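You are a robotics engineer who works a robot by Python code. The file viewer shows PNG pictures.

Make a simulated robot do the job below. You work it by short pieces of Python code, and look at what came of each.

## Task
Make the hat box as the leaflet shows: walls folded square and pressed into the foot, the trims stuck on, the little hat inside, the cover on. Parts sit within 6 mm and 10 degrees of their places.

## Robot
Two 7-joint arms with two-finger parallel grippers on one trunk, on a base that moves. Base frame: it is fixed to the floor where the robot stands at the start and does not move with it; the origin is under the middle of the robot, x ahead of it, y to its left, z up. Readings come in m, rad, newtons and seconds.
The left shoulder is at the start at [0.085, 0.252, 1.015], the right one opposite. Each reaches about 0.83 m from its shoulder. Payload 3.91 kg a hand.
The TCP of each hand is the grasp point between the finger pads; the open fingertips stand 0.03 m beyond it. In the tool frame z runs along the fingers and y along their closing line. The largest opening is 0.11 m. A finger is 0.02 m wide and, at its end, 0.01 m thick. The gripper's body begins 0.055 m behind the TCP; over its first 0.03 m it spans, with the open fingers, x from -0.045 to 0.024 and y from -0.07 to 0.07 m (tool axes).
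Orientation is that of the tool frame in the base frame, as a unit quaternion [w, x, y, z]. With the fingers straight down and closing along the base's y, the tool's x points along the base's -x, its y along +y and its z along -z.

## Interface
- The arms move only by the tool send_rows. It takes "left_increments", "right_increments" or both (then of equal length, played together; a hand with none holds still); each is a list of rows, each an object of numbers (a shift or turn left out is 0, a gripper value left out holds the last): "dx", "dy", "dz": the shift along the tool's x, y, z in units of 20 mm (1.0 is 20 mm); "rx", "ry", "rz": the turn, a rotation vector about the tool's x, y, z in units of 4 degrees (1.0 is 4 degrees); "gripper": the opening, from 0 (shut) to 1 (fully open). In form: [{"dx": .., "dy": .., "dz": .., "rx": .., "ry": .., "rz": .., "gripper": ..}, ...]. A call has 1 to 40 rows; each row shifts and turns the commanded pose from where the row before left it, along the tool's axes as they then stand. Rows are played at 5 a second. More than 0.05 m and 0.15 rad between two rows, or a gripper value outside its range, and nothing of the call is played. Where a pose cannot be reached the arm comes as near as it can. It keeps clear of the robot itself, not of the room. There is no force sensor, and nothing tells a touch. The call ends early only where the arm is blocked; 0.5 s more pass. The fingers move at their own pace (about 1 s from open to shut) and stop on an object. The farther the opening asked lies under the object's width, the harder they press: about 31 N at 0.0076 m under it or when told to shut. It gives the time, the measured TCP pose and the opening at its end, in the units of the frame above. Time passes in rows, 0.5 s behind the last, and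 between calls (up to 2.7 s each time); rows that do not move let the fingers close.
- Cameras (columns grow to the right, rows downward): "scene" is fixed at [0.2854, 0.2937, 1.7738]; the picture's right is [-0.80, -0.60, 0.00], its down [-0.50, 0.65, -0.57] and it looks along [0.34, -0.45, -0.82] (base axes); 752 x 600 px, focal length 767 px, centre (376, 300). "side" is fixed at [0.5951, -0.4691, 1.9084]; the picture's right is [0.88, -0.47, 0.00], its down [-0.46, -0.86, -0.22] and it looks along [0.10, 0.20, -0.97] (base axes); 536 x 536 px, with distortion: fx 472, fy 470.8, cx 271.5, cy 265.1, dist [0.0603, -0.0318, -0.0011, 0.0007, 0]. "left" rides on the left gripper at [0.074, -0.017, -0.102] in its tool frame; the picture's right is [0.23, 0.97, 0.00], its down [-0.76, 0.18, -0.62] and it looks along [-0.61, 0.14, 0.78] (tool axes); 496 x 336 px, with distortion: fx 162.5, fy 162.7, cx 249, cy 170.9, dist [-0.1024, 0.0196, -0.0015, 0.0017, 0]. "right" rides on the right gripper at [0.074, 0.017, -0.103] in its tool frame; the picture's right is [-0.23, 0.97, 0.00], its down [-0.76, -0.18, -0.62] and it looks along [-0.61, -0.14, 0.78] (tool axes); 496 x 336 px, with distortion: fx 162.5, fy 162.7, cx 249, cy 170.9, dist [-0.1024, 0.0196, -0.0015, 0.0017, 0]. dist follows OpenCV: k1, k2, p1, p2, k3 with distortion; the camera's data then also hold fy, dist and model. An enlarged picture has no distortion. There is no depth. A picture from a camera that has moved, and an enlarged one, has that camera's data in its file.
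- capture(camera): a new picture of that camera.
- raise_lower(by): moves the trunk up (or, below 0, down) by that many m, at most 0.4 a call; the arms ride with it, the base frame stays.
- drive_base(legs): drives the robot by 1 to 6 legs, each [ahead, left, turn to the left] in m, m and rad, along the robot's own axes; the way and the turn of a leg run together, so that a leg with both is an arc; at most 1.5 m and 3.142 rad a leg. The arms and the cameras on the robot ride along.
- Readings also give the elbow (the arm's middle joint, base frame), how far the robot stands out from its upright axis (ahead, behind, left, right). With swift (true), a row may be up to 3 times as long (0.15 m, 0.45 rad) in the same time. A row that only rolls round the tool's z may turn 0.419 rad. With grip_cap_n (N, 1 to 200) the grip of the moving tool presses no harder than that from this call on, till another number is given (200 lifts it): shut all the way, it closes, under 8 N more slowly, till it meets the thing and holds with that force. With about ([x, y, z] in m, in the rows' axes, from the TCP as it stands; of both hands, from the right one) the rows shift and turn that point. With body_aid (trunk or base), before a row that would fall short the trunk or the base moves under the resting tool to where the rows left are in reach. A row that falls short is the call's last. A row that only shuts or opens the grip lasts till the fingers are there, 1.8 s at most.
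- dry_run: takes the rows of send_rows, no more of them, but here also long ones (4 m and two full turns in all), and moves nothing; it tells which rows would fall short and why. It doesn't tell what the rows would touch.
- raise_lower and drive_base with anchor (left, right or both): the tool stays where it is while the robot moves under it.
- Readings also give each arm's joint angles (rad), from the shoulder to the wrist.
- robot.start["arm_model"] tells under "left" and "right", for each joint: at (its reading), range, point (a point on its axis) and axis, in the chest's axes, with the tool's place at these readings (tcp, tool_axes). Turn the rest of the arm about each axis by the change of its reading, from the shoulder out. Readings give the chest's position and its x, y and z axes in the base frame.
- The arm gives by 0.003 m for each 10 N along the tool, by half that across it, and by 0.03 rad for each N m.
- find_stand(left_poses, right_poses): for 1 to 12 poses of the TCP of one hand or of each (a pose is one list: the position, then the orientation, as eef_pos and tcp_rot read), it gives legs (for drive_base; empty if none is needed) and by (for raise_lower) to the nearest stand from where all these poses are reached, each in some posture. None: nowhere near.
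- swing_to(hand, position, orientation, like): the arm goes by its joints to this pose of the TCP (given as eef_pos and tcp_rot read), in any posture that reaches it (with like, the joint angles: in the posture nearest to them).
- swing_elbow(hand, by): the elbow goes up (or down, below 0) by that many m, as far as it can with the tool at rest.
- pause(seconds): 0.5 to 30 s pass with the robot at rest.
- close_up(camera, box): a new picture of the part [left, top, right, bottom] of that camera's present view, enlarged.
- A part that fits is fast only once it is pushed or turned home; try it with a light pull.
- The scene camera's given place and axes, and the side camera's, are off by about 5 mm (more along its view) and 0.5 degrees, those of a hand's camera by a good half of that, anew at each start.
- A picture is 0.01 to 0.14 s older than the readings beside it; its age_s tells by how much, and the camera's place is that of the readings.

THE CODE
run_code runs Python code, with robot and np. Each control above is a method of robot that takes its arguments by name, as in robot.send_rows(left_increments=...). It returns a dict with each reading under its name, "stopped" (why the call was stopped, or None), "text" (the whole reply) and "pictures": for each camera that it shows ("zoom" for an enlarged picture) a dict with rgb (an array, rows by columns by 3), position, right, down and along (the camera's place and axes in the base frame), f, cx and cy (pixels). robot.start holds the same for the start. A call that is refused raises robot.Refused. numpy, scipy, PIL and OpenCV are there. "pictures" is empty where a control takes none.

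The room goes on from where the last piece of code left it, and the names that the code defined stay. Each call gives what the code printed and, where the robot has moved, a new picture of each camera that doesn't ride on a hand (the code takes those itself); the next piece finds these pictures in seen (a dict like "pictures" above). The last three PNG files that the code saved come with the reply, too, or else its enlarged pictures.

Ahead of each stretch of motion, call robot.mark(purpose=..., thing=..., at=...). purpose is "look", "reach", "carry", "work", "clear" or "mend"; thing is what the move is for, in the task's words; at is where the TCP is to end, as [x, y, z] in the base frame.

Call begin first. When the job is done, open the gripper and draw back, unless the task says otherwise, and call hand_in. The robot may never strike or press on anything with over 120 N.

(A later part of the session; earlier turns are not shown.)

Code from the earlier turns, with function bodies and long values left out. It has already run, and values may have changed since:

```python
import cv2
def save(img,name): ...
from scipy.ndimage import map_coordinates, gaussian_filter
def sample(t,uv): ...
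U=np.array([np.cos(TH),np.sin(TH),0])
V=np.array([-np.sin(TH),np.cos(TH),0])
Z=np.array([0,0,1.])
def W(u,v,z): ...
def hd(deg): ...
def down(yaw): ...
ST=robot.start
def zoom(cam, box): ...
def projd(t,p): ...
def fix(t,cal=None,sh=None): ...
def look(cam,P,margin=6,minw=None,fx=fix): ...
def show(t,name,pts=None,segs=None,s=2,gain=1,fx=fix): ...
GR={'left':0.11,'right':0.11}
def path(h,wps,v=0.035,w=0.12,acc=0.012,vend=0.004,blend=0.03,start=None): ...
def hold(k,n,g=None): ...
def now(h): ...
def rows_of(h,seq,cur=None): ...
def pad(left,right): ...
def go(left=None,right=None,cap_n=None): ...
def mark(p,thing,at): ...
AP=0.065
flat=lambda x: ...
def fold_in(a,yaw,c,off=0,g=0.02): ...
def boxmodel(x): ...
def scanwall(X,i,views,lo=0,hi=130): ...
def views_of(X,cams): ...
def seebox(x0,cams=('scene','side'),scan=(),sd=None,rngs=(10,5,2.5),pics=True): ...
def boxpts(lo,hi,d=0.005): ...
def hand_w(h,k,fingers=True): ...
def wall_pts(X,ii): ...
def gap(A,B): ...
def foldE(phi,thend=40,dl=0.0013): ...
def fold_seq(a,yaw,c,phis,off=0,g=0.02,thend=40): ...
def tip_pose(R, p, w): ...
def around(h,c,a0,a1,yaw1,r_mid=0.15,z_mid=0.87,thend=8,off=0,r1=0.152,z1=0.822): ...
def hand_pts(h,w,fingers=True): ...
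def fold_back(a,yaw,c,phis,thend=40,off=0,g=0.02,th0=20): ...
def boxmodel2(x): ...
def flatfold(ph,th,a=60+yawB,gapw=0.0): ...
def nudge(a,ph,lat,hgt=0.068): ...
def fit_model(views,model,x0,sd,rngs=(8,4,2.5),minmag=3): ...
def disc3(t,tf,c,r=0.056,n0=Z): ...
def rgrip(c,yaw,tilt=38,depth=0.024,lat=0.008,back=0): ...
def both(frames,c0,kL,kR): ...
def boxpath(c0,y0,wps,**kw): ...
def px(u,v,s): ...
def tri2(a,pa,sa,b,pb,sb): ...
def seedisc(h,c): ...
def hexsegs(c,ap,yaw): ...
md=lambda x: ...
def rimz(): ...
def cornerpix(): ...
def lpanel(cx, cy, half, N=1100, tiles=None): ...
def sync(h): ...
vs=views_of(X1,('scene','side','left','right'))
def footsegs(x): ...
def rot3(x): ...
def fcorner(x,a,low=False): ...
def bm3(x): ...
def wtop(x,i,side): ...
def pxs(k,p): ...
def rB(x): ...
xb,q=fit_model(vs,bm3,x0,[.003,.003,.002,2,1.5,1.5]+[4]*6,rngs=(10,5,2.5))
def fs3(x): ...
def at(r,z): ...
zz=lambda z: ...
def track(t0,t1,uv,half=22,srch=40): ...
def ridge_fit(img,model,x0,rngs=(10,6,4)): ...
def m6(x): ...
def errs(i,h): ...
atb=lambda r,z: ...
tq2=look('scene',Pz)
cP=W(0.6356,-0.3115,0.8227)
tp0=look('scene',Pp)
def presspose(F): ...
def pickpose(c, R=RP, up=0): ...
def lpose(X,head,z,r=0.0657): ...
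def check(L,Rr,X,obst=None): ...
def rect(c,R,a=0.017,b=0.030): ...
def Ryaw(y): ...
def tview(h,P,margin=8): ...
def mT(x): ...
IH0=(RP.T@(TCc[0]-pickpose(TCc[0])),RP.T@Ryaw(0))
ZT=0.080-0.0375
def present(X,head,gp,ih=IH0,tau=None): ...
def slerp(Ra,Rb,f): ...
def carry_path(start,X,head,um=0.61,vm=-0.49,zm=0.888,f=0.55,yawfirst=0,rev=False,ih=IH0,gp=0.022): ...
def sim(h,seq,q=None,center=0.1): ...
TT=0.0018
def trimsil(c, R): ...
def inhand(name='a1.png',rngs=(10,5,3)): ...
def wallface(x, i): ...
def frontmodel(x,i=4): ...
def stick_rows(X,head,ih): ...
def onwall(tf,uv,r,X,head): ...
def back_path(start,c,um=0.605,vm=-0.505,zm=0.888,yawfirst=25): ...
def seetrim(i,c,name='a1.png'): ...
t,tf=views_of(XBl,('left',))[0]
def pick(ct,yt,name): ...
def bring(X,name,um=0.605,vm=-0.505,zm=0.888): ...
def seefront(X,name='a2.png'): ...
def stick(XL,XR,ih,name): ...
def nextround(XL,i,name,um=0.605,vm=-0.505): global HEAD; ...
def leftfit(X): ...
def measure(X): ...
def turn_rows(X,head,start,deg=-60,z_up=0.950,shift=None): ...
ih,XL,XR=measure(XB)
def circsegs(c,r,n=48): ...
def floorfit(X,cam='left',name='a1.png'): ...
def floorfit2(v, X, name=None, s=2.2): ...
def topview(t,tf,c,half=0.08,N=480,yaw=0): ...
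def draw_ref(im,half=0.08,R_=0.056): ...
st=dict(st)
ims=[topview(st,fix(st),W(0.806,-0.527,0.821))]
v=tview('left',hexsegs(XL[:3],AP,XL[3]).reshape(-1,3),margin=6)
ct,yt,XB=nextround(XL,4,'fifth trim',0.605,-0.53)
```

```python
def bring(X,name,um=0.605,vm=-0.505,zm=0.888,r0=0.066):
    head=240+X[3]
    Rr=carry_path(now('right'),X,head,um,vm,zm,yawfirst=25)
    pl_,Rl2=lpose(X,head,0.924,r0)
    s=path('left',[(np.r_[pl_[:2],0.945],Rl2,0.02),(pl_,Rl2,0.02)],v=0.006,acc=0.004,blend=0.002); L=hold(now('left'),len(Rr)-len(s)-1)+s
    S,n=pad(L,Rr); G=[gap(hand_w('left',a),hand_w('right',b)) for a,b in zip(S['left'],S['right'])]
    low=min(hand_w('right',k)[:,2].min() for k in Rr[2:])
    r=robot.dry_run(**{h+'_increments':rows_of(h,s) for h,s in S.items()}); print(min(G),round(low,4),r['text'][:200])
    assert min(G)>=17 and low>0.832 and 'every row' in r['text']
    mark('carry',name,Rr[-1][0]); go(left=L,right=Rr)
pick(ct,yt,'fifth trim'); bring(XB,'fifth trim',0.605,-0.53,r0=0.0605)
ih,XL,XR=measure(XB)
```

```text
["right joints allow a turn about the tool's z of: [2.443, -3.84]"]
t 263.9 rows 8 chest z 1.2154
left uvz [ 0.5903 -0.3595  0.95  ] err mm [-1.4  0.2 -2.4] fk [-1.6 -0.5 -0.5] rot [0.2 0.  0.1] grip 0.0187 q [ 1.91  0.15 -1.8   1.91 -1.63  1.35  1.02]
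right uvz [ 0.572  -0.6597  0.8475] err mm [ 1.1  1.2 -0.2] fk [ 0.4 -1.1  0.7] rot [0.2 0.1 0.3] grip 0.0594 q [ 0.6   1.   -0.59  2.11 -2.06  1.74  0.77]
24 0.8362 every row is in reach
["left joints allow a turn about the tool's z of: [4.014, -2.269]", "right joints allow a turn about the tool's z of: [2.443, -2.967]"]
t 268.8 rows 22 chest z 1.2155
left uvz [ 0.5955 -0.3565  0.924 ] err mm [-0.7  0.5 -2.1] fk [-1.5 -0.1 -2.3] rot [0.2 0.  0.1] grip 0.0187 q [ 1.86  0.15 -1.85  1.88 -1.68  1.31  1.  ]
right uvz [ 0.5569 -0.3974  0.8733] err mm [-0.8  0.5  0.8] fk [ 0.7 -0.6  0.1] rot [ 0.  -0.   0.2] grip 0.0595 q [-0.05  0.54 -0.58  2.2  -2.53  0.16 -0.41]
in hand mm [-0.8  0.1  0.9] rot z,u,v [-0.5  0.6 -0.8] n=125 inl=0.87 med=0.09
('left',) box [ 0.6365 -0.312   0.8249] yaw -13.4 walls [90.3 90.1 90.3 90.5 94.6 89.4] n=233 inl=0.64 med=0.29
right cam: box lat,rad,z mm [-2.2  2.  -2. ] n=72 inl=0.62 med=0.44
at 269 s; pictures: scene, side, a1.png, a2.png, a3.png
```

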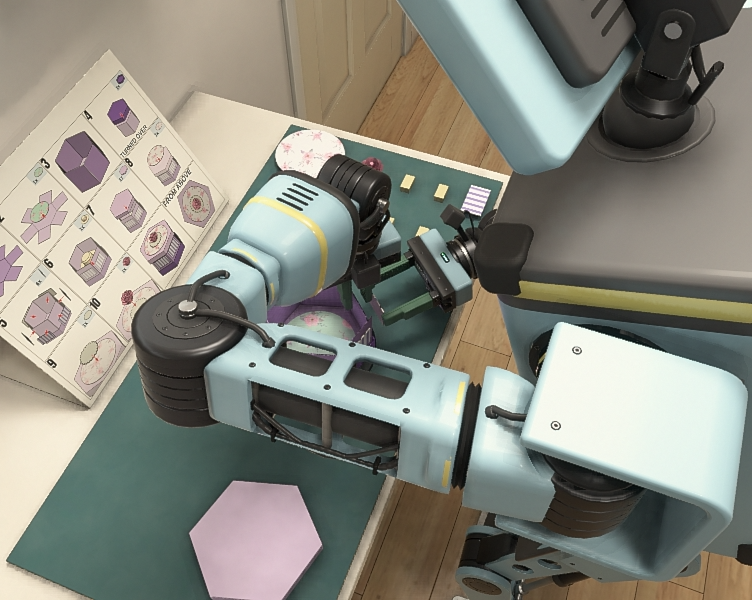

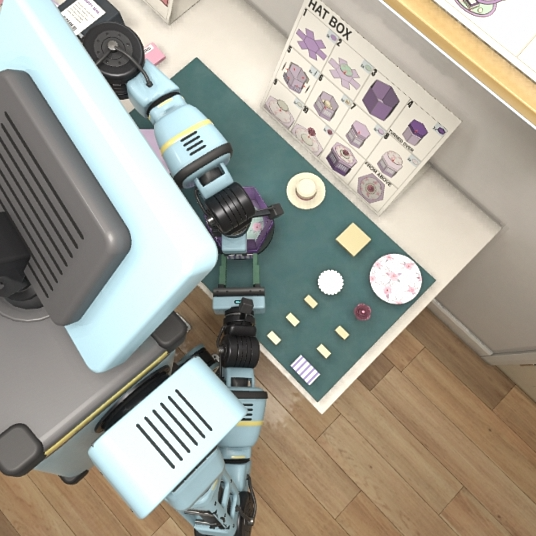

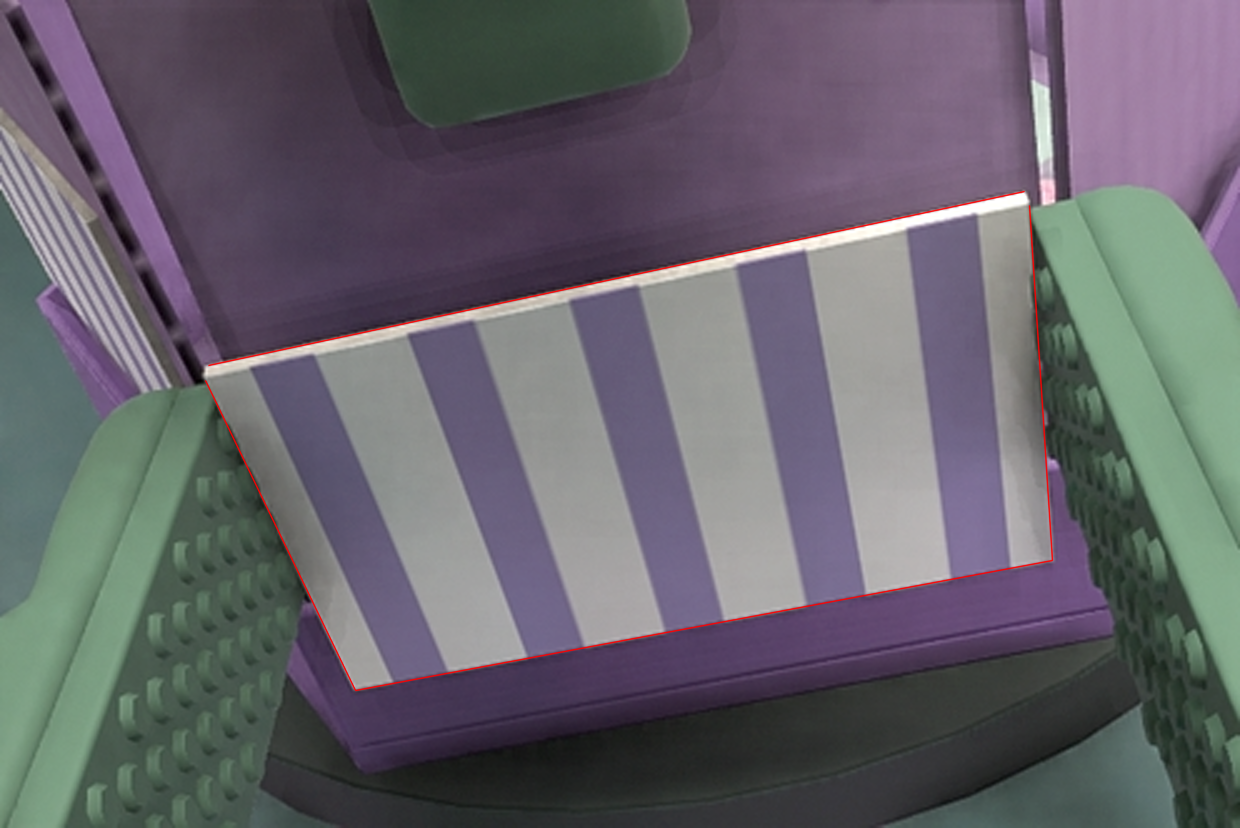

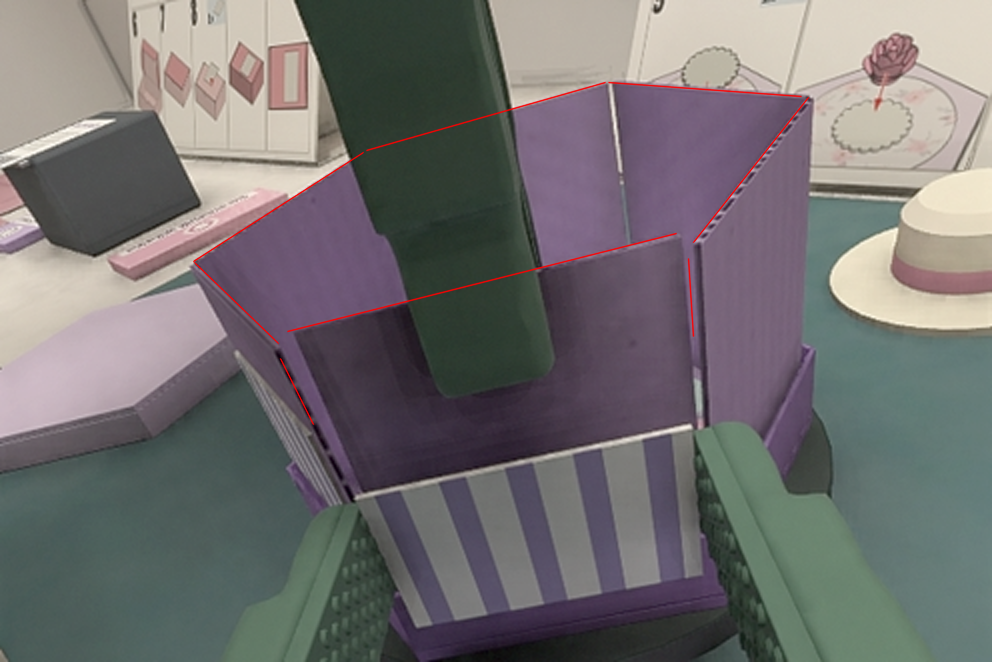

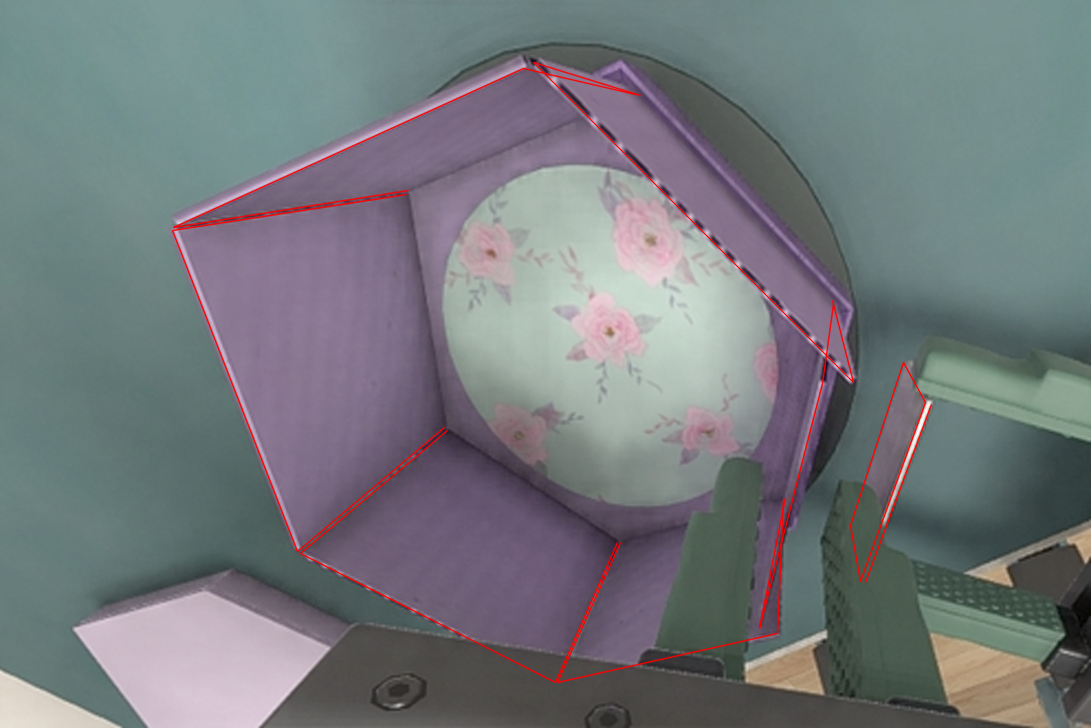

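```python
def stick(XL,XR,ih,name):
    head=240+XL[3]; n=hd(head); deep=max(0,(IH0[0]-ih[0])[2])
    tgt=XR[:3]+(0.0675+TT+deep)*n+ZT*Z; Rn_=present(XL,head,0)[1]; pt=tgt-Rn_@ih[0]
    Rr=path('right',[(pt,Rn_,GR['right'])],v=0.008,acc=0.005,vend=0.002)
    pl_,Rl2=lpose(XL,head,XL[2]+ZT-0.009+0.03,0.0665); k0=now('left')
    p1=np.r_[(pl_+0.001*n)[:2],k0[0][2]]; m=len(Rr)-1
    L=[(k0[0]+(p1-k0[0])*(i+1)/m,Rl2,0.02) for i in range(m)]
    L+=path('left',[(pl_,Rl2,0.018)],v=0.014,acc=0.010,vend=0.004,start=L[-1])
    L+=[(pl_,Rl2,0.011),(pl_,Rl2,0.007)]+hold((pl_,Rl2,0.0),3)
    mark('work',name,pt); go(left=L,right=Rr)
    t=zoom('right',[180,60,180+150,60+110]); show(t,'a1.png',s=2,gain=1.4)
    assert ST['left_grip_width']<0.003
print((IH0[0]-ih[0])*1000)
stick(XL,XR,ih,'fifth trim')
XL[8]=90.5
ct,yt,XB=nextround(XL,3,'sixth trim',0.595,-0.53)
```

```text
[0.9432 0.1294 0.7322]
["left joints allow a turn about the tool's z of: [4.014, -2.269]", "right joints allow a turn about the tool's z of: [2.094, -2.793]"]
t 272.0 rows 12 chest z 1.2155
left uvz [ 0.5908 -0.3603  0.8884] err mm [ 0.3 -0.6 -1.4] fk [ 0.  -0.5 -3. ] rot [ 0.2 -0.1  0.3] grip 0.0014 q [ 1.8   0.12 -1.9   1.83 -1.75  1.28  1.  ]
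right uvz [ 0.5688 -0.3806  0.8733] err mm [-0.2 -1.3  0.3] fk [-0.2 -1.4  0.5] rot [-0.1  0.1  0.2] grip 0.0596 q [-0.03  0.46 -0.57  2.17 -2.47  0.22 -0.51]
35 20 0.8384 every row is in reach
["left joints allow a turn about the tool's z of: [4.014, -1.92]", "right joints allow a turn about the tool's z of: [2.269, -3.84]"]
t 279.6 rows 35 chest z 1.2159
left uvz [ 0.5903 -0.3595  0.95  ] err mm [-1.3 -0.1 -1.3] fk [-1.5  0.5 -1.5] rot [ 0.4 -0.1  0.2] grip 0.0187 q [ 1.96  0.13 -1.86  1.91 -1.59  1.29  1.02]
right uvz [ 0.5117 -0.661   0.8729] err mm [ 2.1 -0.5 -0.1] fk [ 2.1 -0.9 -0.5] rot [-0.  -0.   0.2] grip 0.0712 q [ 0.35  1.08 -0.38  2.33 -2.05  1.78  0.84]
trim 3 [ 0.5032 -0.6603  0.8213] d mm [-1.3  0.7  0.6] yaw -0.19 n=115 inl=0.77 med=0.12
('left',) box [ 0.6365 -0.3106  0.825 ] yaw -13.3 walls [90.2 90.5 90.2 94.5 89.4 86.4] n=230 inl=0.70 med=0.19
at 280 s; pictures: scene, side, a1.png, a2.png, a3.png
```

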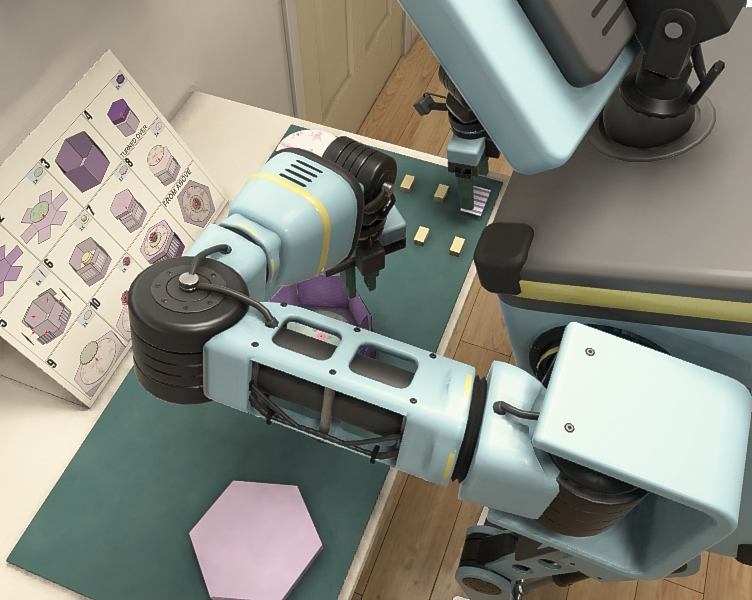

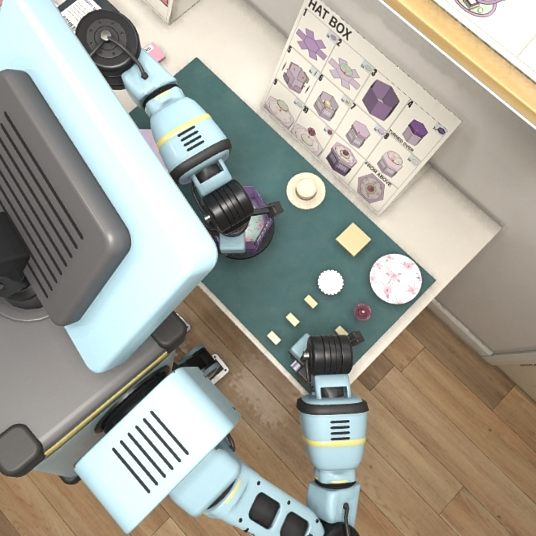

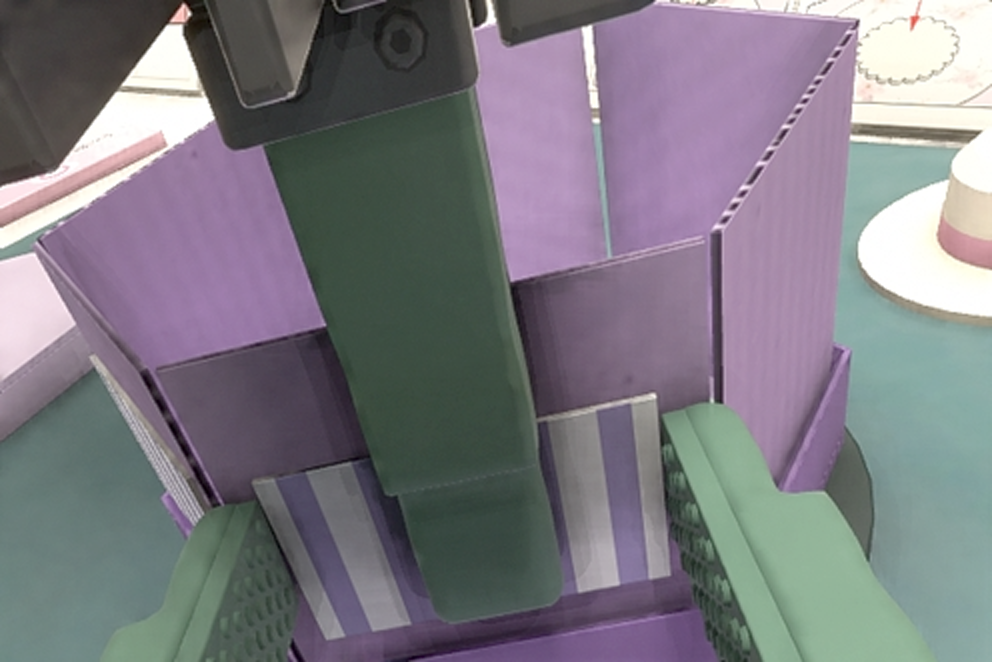

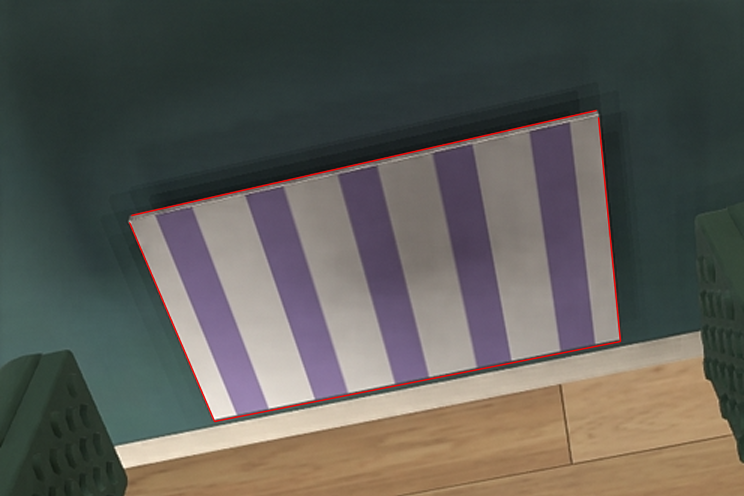

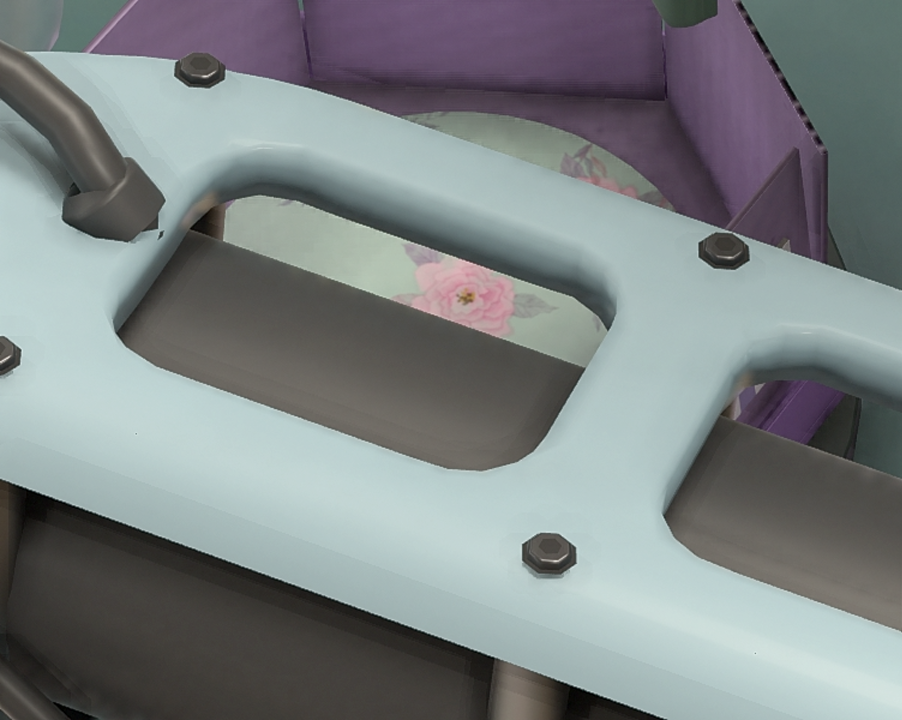

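```python
XB[9]=90
pick(ct,yt,'sixth trim'); bring(XB,'sixth trim',0.595,-0.53)
ih,XL,XR=measure(XB)
```

```text
["right joints allow a turn about the tool's z of: [2.269, -3.84]"]
t 282.3 rows 8 chest z 1.2159
left uvz [ 0.5903 -0.3595  0.95  ] err mm [-1.4 -0.  -1.5] fk [-1.4  1.  -2.1] rot [ 0.3 -0.  -0. ] grip 0.0187 q [ 1.96  0.13 -1.86  1.91 -1.59  1.29  1.02]
right uvz [ 0.5104 -0.6603  0.8482] err mm [ 0.5 -1.1 -0.6] fk [ 0.7 -0.9 -0.8] rot [-0.   0.1  0.4] grip 0.0595 q [ 0.31  1.06 -0.42  2.29 -2.12  1.73  0.82]
23 0.8364 every row is in reach
["left joints allow a turn about the tool's z of: [4.014, -1.92]", "right joints allow a turn about the tool's z of: [2.269, -2.967]"]
t 287.1 rows 22 chest z 1.2152
left uvz [ 0.5912 -0.3586  0.924 ] err mm [-1.7  0.5 -0.3] fk [-1.3  0.5 -0.8] rot [ 0.3 -0.  -0. ] grip 0.0187 q [ 1.94  0.12 -1.91  1.89 -1.63  1.24  1.02]
right uvz [ 0.5564 -0.3955  0.8733] err mm [ 0.9 -1.4  0.6] fk [ 1.2 -0.9  0.4] rot [ 0.1 -0.2  0.2] grip 0.0595 q [-0.05  0.53 -0.58  2.2  -2.48  0.17 -0.46]
in hand mm [1.3 0.1 0.3] rot z,u,v [-0.3  0.2 -1.2] n=126 inl=0.91 med=0.10
('left',) box [ 0.6367 -0.3105  0.8248] yaw -13.1 walls [90.4 90.9 90.8 95.1 89.2 89.2] n=253 inl=0.61 med=0.38
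right cam: box lat,rad,z mm [-3.2  1.6 -2.2] n=81 inl=0.84 med=0.20
at 287 s; pictures: scene, side, a1.png, a2.png, a3.png
```

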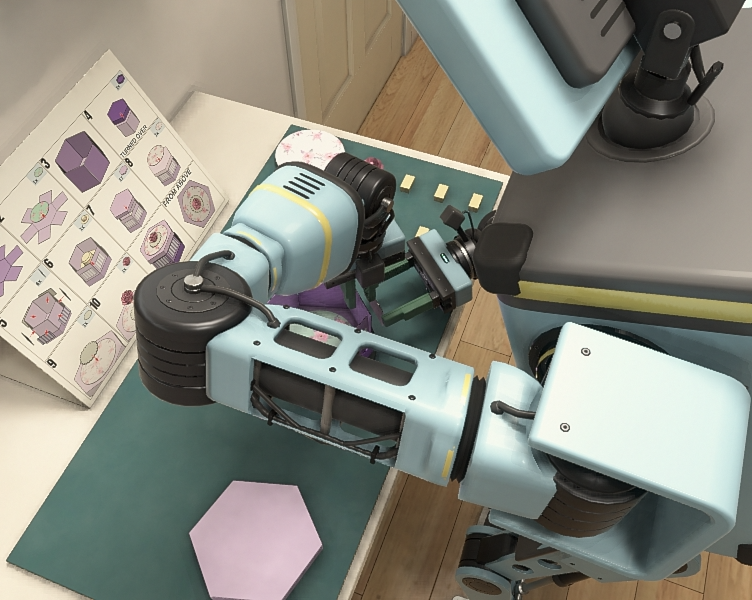

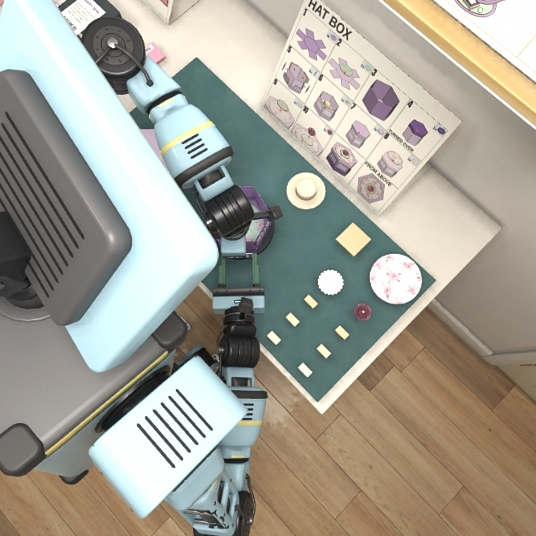

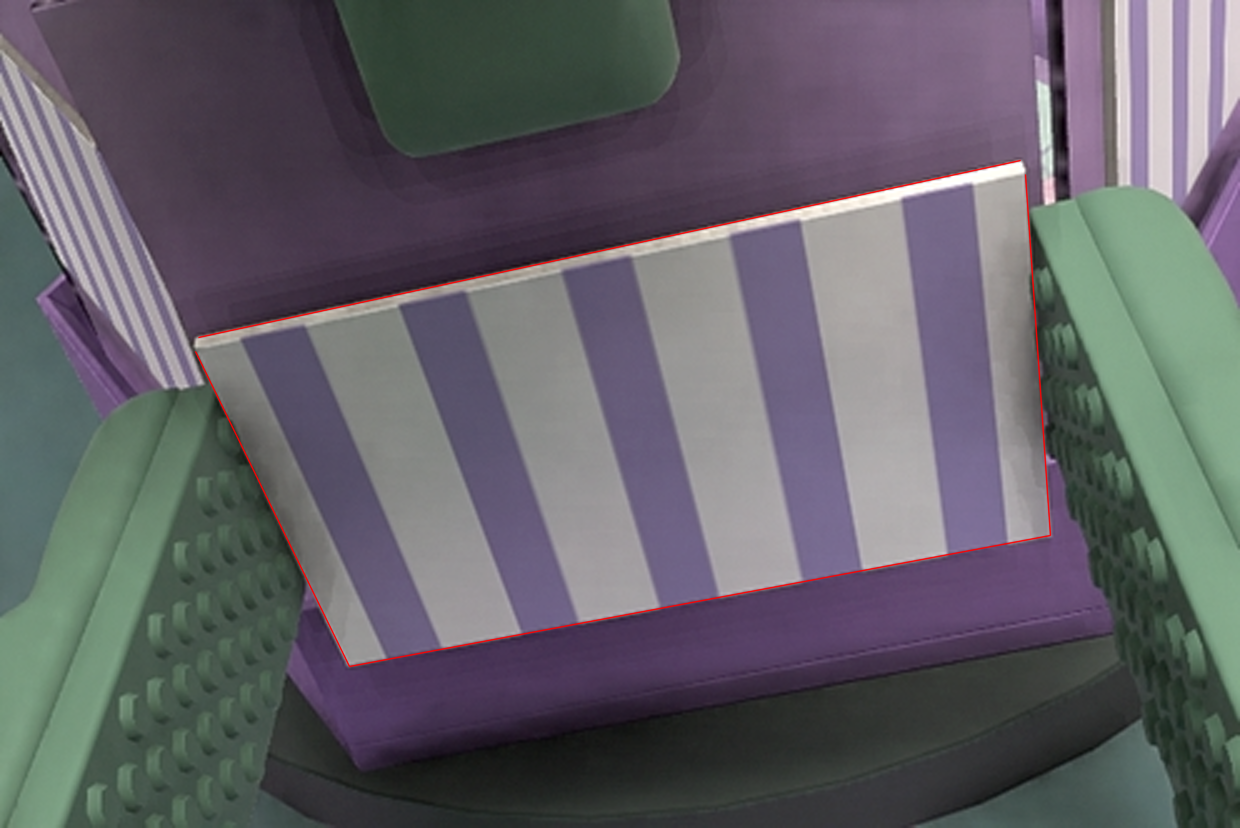

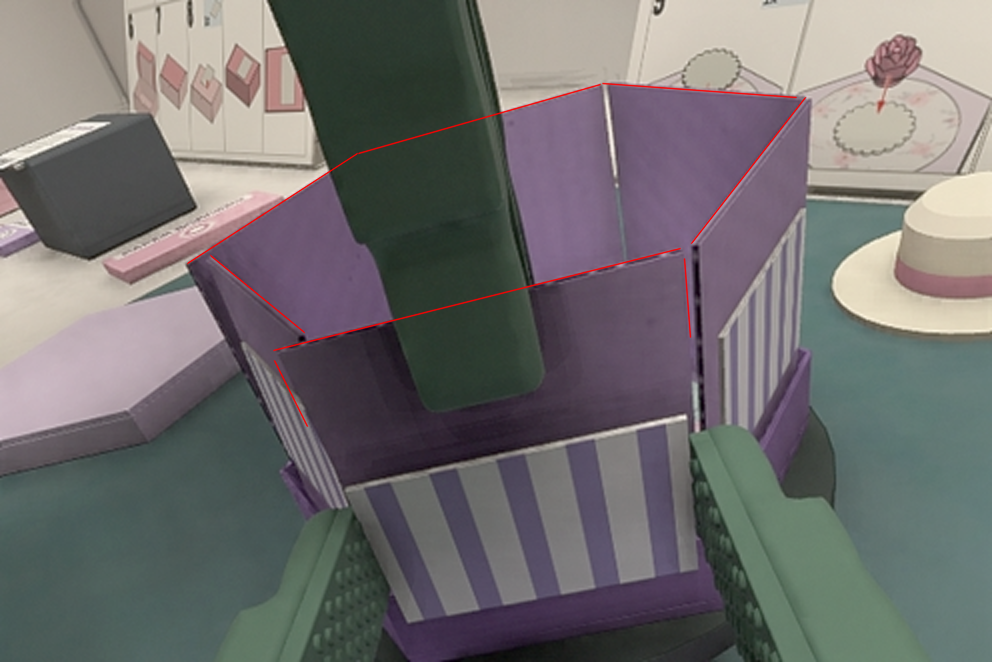

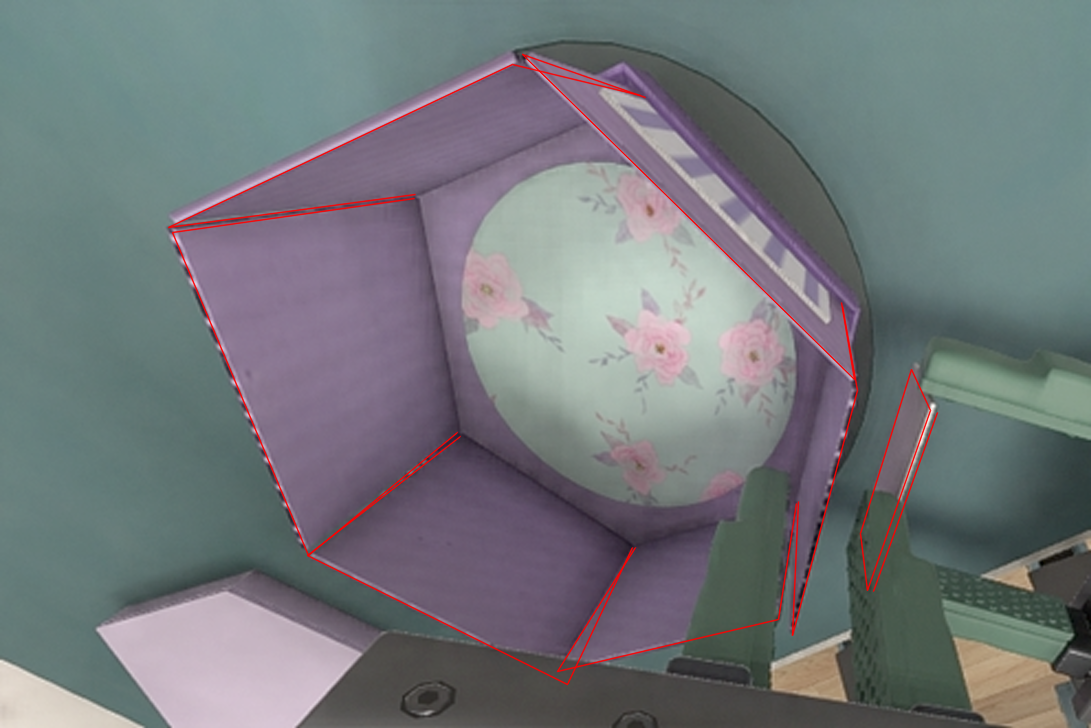

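```python
stick(XL,XR,ih,'sixth trim')
floorfit2(tview('left',hexsegs(XL[:3],AP,XL[3]).reshape(-1,3),margin=6),XL,'a2.png')
t=look('side',[W(0.816,-0.358,0.82)+d for d in (0.06*U,-0.06*U,0.06*V,-0.06*V)]); show(t,'a3.png',s=1.5)
```

```text
["left joints allow a turn about the tool's z of: [4.014, -2.269]", "right joints allow a turn about the tool's z of: [2.094, -2.793]"]
t 290.2 rows 12 chest z 1.2152
left uvz [ 0.5913 -0.359   0.8883] err mm [-2.2 -0.  -2.1] fk [-1.8  0.6 -2.6] rot [ 0.4 -0.1  0. ] grip 0.0015 q [ 1.87  0.1  -1.96  1.84 -1.7   1.2   1.02]
right uvz [ 0.5684 -0.379   0.871 ] err mm [ 0.6 -1.3 -0.5] fk [-0.2 -1.7  0.2] rot [ 0. -0. -0.] grip 0.0592 q [-0.02  0.47 -0.6   2.16 -2.5   0.2  -0.48]
vis [0, 1, 2, 5] hex [-0.6 -1.1] 0.1 n=83 inl=0.66 med=0.25 | disc off [ 3.  -0.9 56.1] towards -16 n=86 inl=0.80 med=0.31
at 290 s; pictures: scene, side, a1.png, a2.png, a3.png
```

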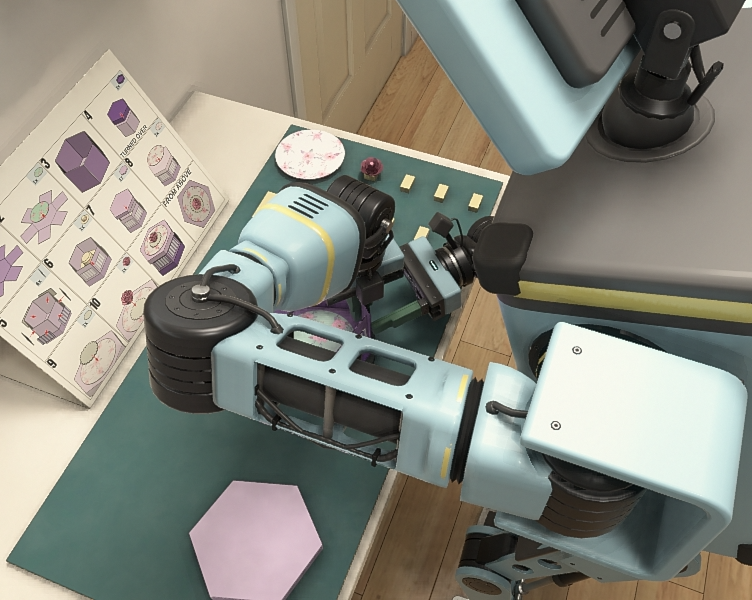

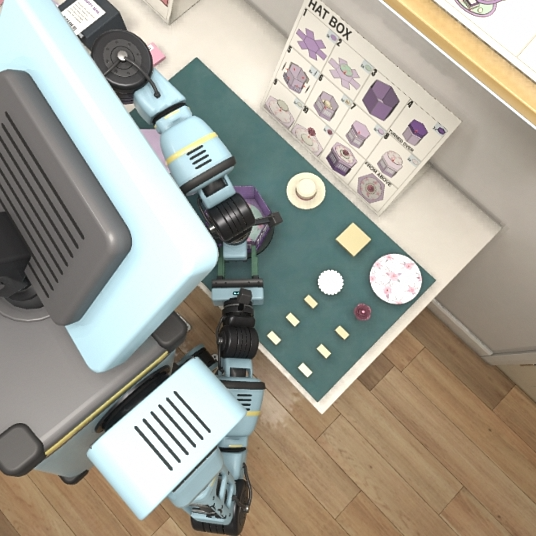

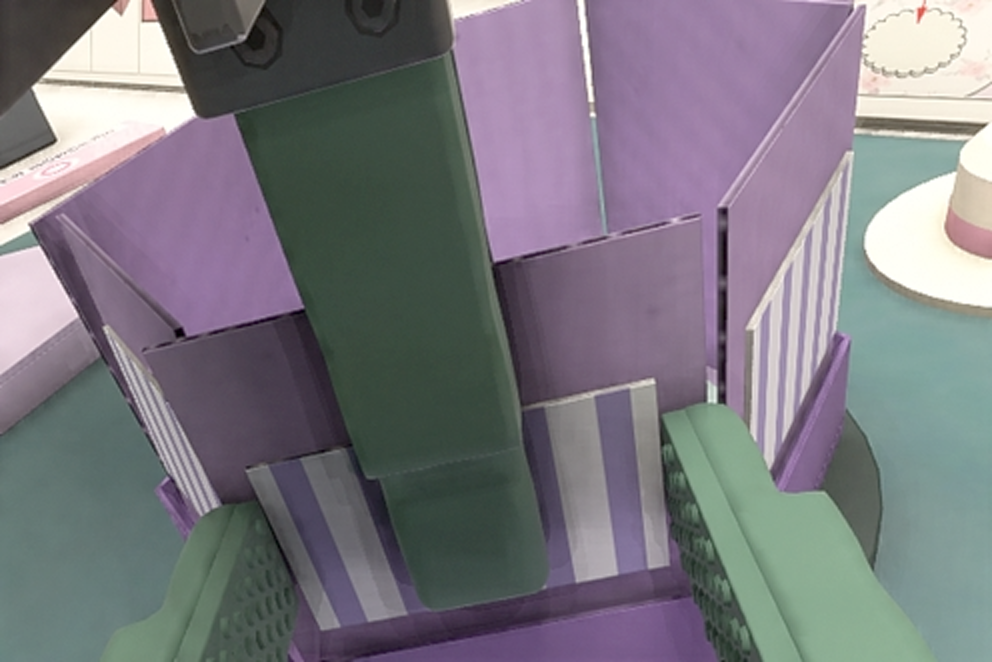

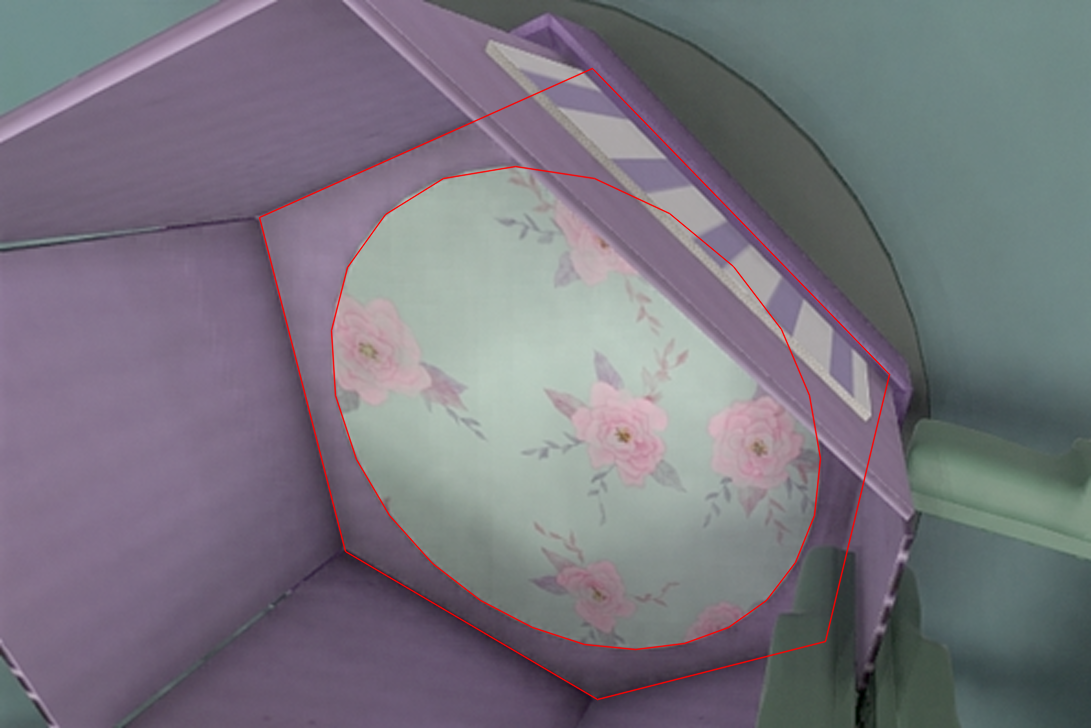

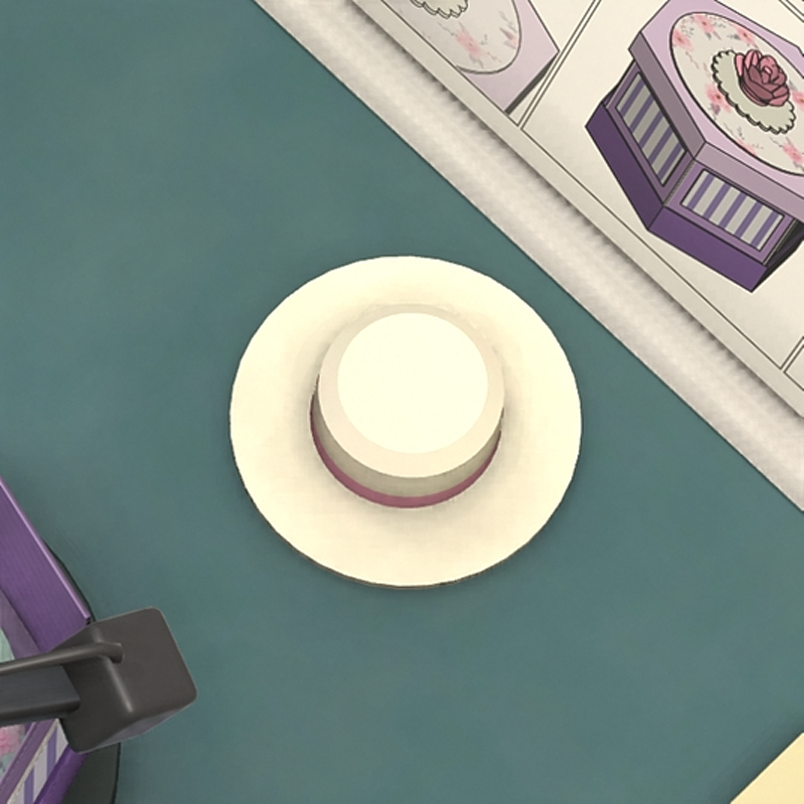

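```python
def plate_profile(t,tf,z,a0,a1,c=cP):
    A=np.arange(a0,a1,0.25); rs=np.arange(0.080,0.0905,0.00005); out=[]
    for a in A:
        P=np.r_[c[:2],z]+rs[:,None]*hd(a); uv=projd(tf,P); h,w=t['rgb'].shape[:2]
        if uv.min()<2 or uv[:,0].max()>w-3 or uv[:,1].max()>h-3: out.append(np.nan); continue
        s=sample(t,uv); g=np.gradient(gaussian_filter(s[:,1].astype(float),3)); j=g.argmax(); m=(g>0.6*g[j])&(np.abs(np.arange(len(g))-j)<25); out.append((rs[m]*g[m]).sum()/g[m].sum())
    return A,np.array(out)
def facets(A,r):
    ok=~np.isnan(r); A=A[ok]; r=r[ok]; r=r-np.polyval(np.polyfit(A,r,4),A); ok=np.abs(r)<0.0008; A=A[ok]; r=r[ok]; res=[]
    for N in (16,20,24,28,32,36,40,48,56,64):
        z=(r*np.exp(1j*np.radians(A)*N)).mean(); res.append((N,round(abs(z)*2e3,3),round(np.degrees(np.angle(z))/N%(360/N),1)))
    return res
print('before',facets(*plate_profile(tp0,fix(tp0),0.8075,112,175)))
v=tview('left',np.array([np.r_[cP[:2],0.819]+0.087*hd(a) for a in range(255,335,10)]))
print('now left',facets(*plate_profile(*v,0.8195,262,330)))
show(v[0],'a1.png',s=2.5,gain=1.6)
ts=look('side',[np.r_[cP[:2],0.819]+0.087*hd(a) for a in range(230,370,10)]); show(ts,'a2.png',s=2,gain=1.5)
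```

```text
before [(16, np.float64(0.006), np.float64(20.1)), (20, np.float64(0.009), np.float64(12.4)), (24, np.float64(0.007), np.float64(8.3)), (28, np.float64(0.013), np.float64(7.9)), (32, np.float64(0.04), np.float64(5.1)), (36, np.float64(0.07), np.float64(2.5)), (40, np.float64(0.086), np.float64(0.3)), (48, np.float64(0.048), np.float64(4.6)), (56, np.float64(0.021), np.float64(4.3)), (64, np.float64(0.013), np.float64(1.6))]
now left [(16, np.float64(0.015), np.float64(5.2)), (20, np.float64(0.006), np.float64(9.7)), (24, np.float64(0.024), np.float64(6.5)), (28, np.float64(0.013), np.float64(3.7)), (32, np.float64(0.017), np.float64(1.1)), (36, np.float64(0.019), np.float64(4.9)), (40, np.float64(0.096), np.float64(0.6)), (48, np.float64(0.031), np.float64(1.8)), (56, np.float64(0.003), np.float64(0.8)), (64, np.float64(0.009), np.float64(4.2))]
at 290 s; pictures: a1.png, a2.png
```

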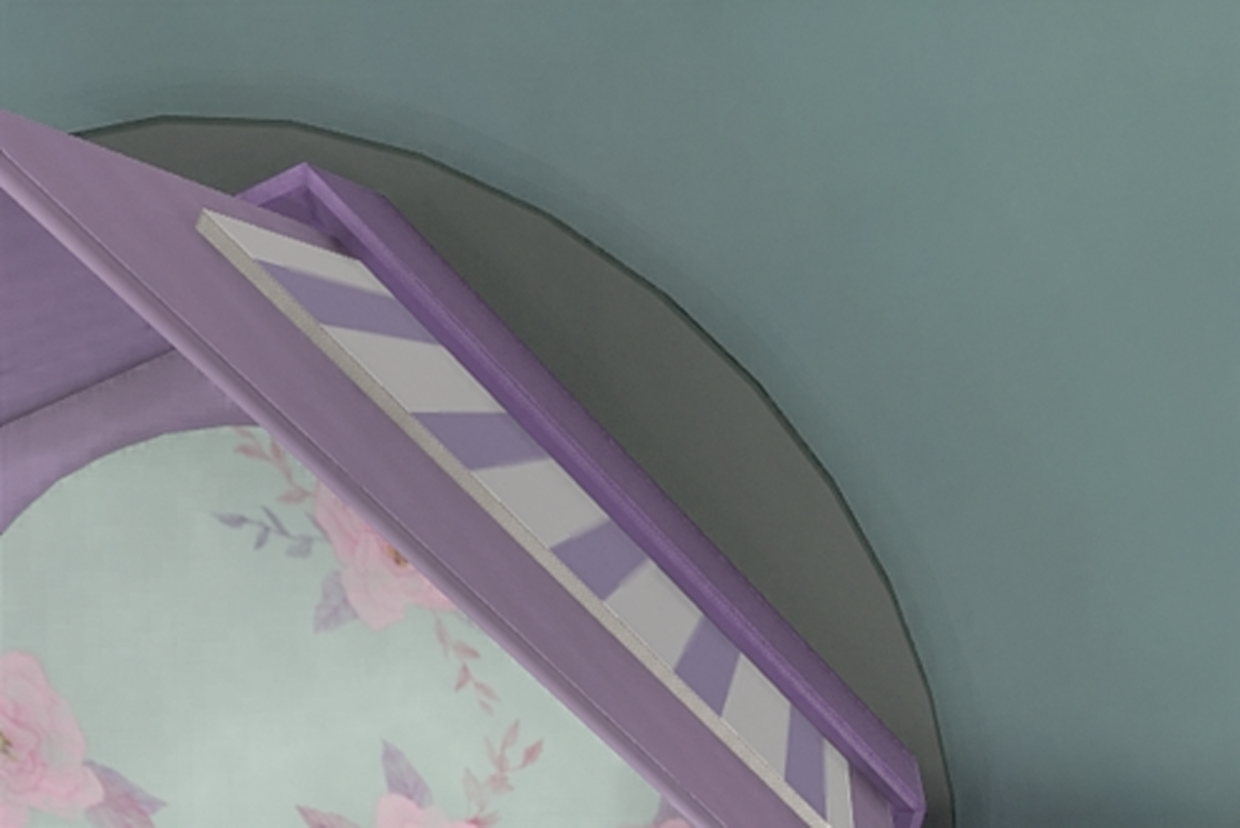

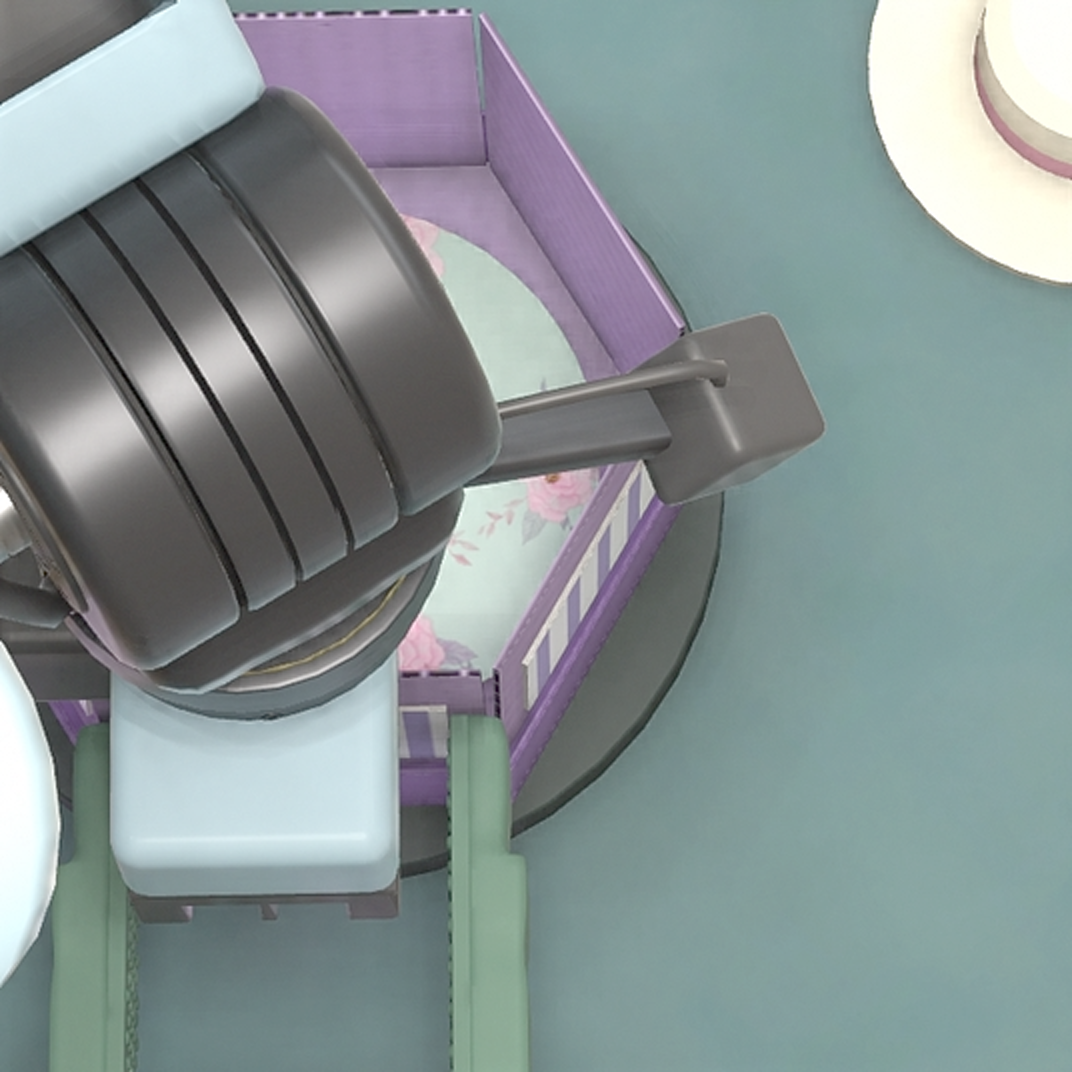

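```python
HEAD=240+XL[3]; kl,kr=now('left'),now('right'); hL=180+XL[3]; n=hd(HEAD)
Rq=down(hL); atc=lambda r,z,a=hL:np.r_[(XL[:3]+r*hd(a))[:2],z]
Rr=hold(kr,2,0.066)+[(kr[0]+d*n,kr[1],0.066) for d in (0.002,0.005,0.007)]+[(kr[0]+0.007*n,kr[1],g) for g in (0.058,0.05,0.042)]
L=hold(kl,3)+hold(kl,2,0.016)
L+=path('left',[(np.r_[kl[0][:2],0.950],kl[1],0.016)],v=0.022,acc=0.012,vend=0.006,start=L[-1])
L+=path('left',[(atc(0.032,0.950),Rq,0.0)],v=0.02,w=0.13,acc=0.012,start=L[-1])
L+=path('left',[(atc(0.032,0.9235),Rq,0.0),(atc(0.0566,0.9235),Rq,0.0)],v=0.012,acc=0.008,vend=0.002,blend=0.008,start=L[-1])
Xc=XL.copy(); Xc[7]=95; o=check(L,Rr,Xc)
assert o[:,0].min()>=15
mark('mend','leaning wall of the box',L[-1][0]); go(left=L,right=Rr,cap_n=20)
Xc[7]=89; X4=leftfit(Xc)
t,tf=views_of(X4,('left',))[0]; show(t,'a1.png',segs=list(boxmodel(X4)),fx=lambda _:tf,s=2.5,gain=1.4)
t=zoom('right',[170,50,170+160,50+120]); show(t,'a2.png',s=2.5,gain=1.4)
```

```text
hands [19, 19, 19, 19, 19, 15, 12, 21, 34, 41, 42, 44, 46, 52, 58, 61, 58, 52, 46, 42, 40, 40]
L-wall [1, 1, 1, 7, 7, 7, 7, 8, 11, 17, 15, 15, 17, 21, 22, 22, 19, 16, 15, 6, 1, 2]
R-wall [1, 1, 2, 5, 7, 7, 7, 7, 7, 7, 7, 7, 7, 7, 7, 7, 7, 7, 7, 7, 7, 7]
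R over trims [11, 11, 11, 11, 11, 11, 11, 11, 11, 11, 11, 11, 11, 11, 11, 11, 11, 11, 11, 11, 11, 11]
Traceback (most recent call last):
  File "code147", line 10, in <module>
    assert o[:,0].min()>=15
           ^^^^^^^^^^^^^^^^
AssertionError
at 290 s; pictures: none, as the robot has not moved
```

```python
Rr=Rr[:5]+hold(Rr[4],6)+[(kr[0]+0.007*n,kr[1],g) for g in (0.058,0.05,0.042)]
o=check(L,Rr,np.r_[XL[:7],95,XL[8:]])
assert o[:,0].min()>=15
mark('mend','leaning wall of the box',L[-1][0]); go(left=L,right=Rr,cap_n=20)
Xc[7]=89; X4=leftfit(Xc)
t,tf=views_of(X4,('left',))[0]; show(t,'a1.png',segs=list(boxmodel(X4)),fx=lambda _:tf,s=2.5,gain=1.4)
t=zoom('right',[170,50,170+160,50+120]); show(t,'a2.png',s=2.5,gain=1.4)
```

```text
hands [19, 19, 19, 19, 19, 19, 20, 28, 39, 45, 47, 46, 47, 52, 58, 61, 58, 52, 46, 42, 40, 40]
L-wall [1, 1, 1, 7, 7, 7, 7, 8, 11, 17, 15, 15, 17, 21, 22, 22, 19, 16, 15, 6, 1, 2]
R-wall [1, 1, 2, 5, 7, 7, 7, 7, 7, 7, 7, 7, 7, 7, 7, 7, 7, 7, 7, 7, 7, 7]
R over trims [11, 11, 11, 11, 11, 11, 11, 11, 11, 11, 11, 11, 11, 11, 11, 11, 11, 11, 11, 11, 11, 11]
["left joints allow a turn about the tool's z of: [4.538, -1.396]", "right joints allow a turn about the tool's z of: [2.094, -2.793]"]
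t 295.4 rows 22 chest z 1.2144
left uvz [ 0.5816 -0.2977  0.9235] err mm [-1.9 -0.8 -0.5] fk [-0.7 -0.4 -1.4] rot [-0.  -0.1 -0.3] grip 0.0 q [ 1.96  0.3  -1.95  2.07 -1.69  1.23  1.56]
right uvz [ 0.5636 -0.3841  0.871 ] err mm [0.  0.8 1.2] fk [ 1.3 -0.1  0.9] rot [ 0.2 -0.1  0.1] grip 0.0424 q [-0.03  0.48 -0.59  2.17 -2.49  0.2  -0.48]
('left',) box [ 0.638  -0.3102  0.8248] yaw -12.5 walls [92.1 90.3 89.8 87.9 89.7 91. ] n=192 inl=0.79 med=0.20
at 295 s; pictures: scene, side, a1.png, a2.png
```

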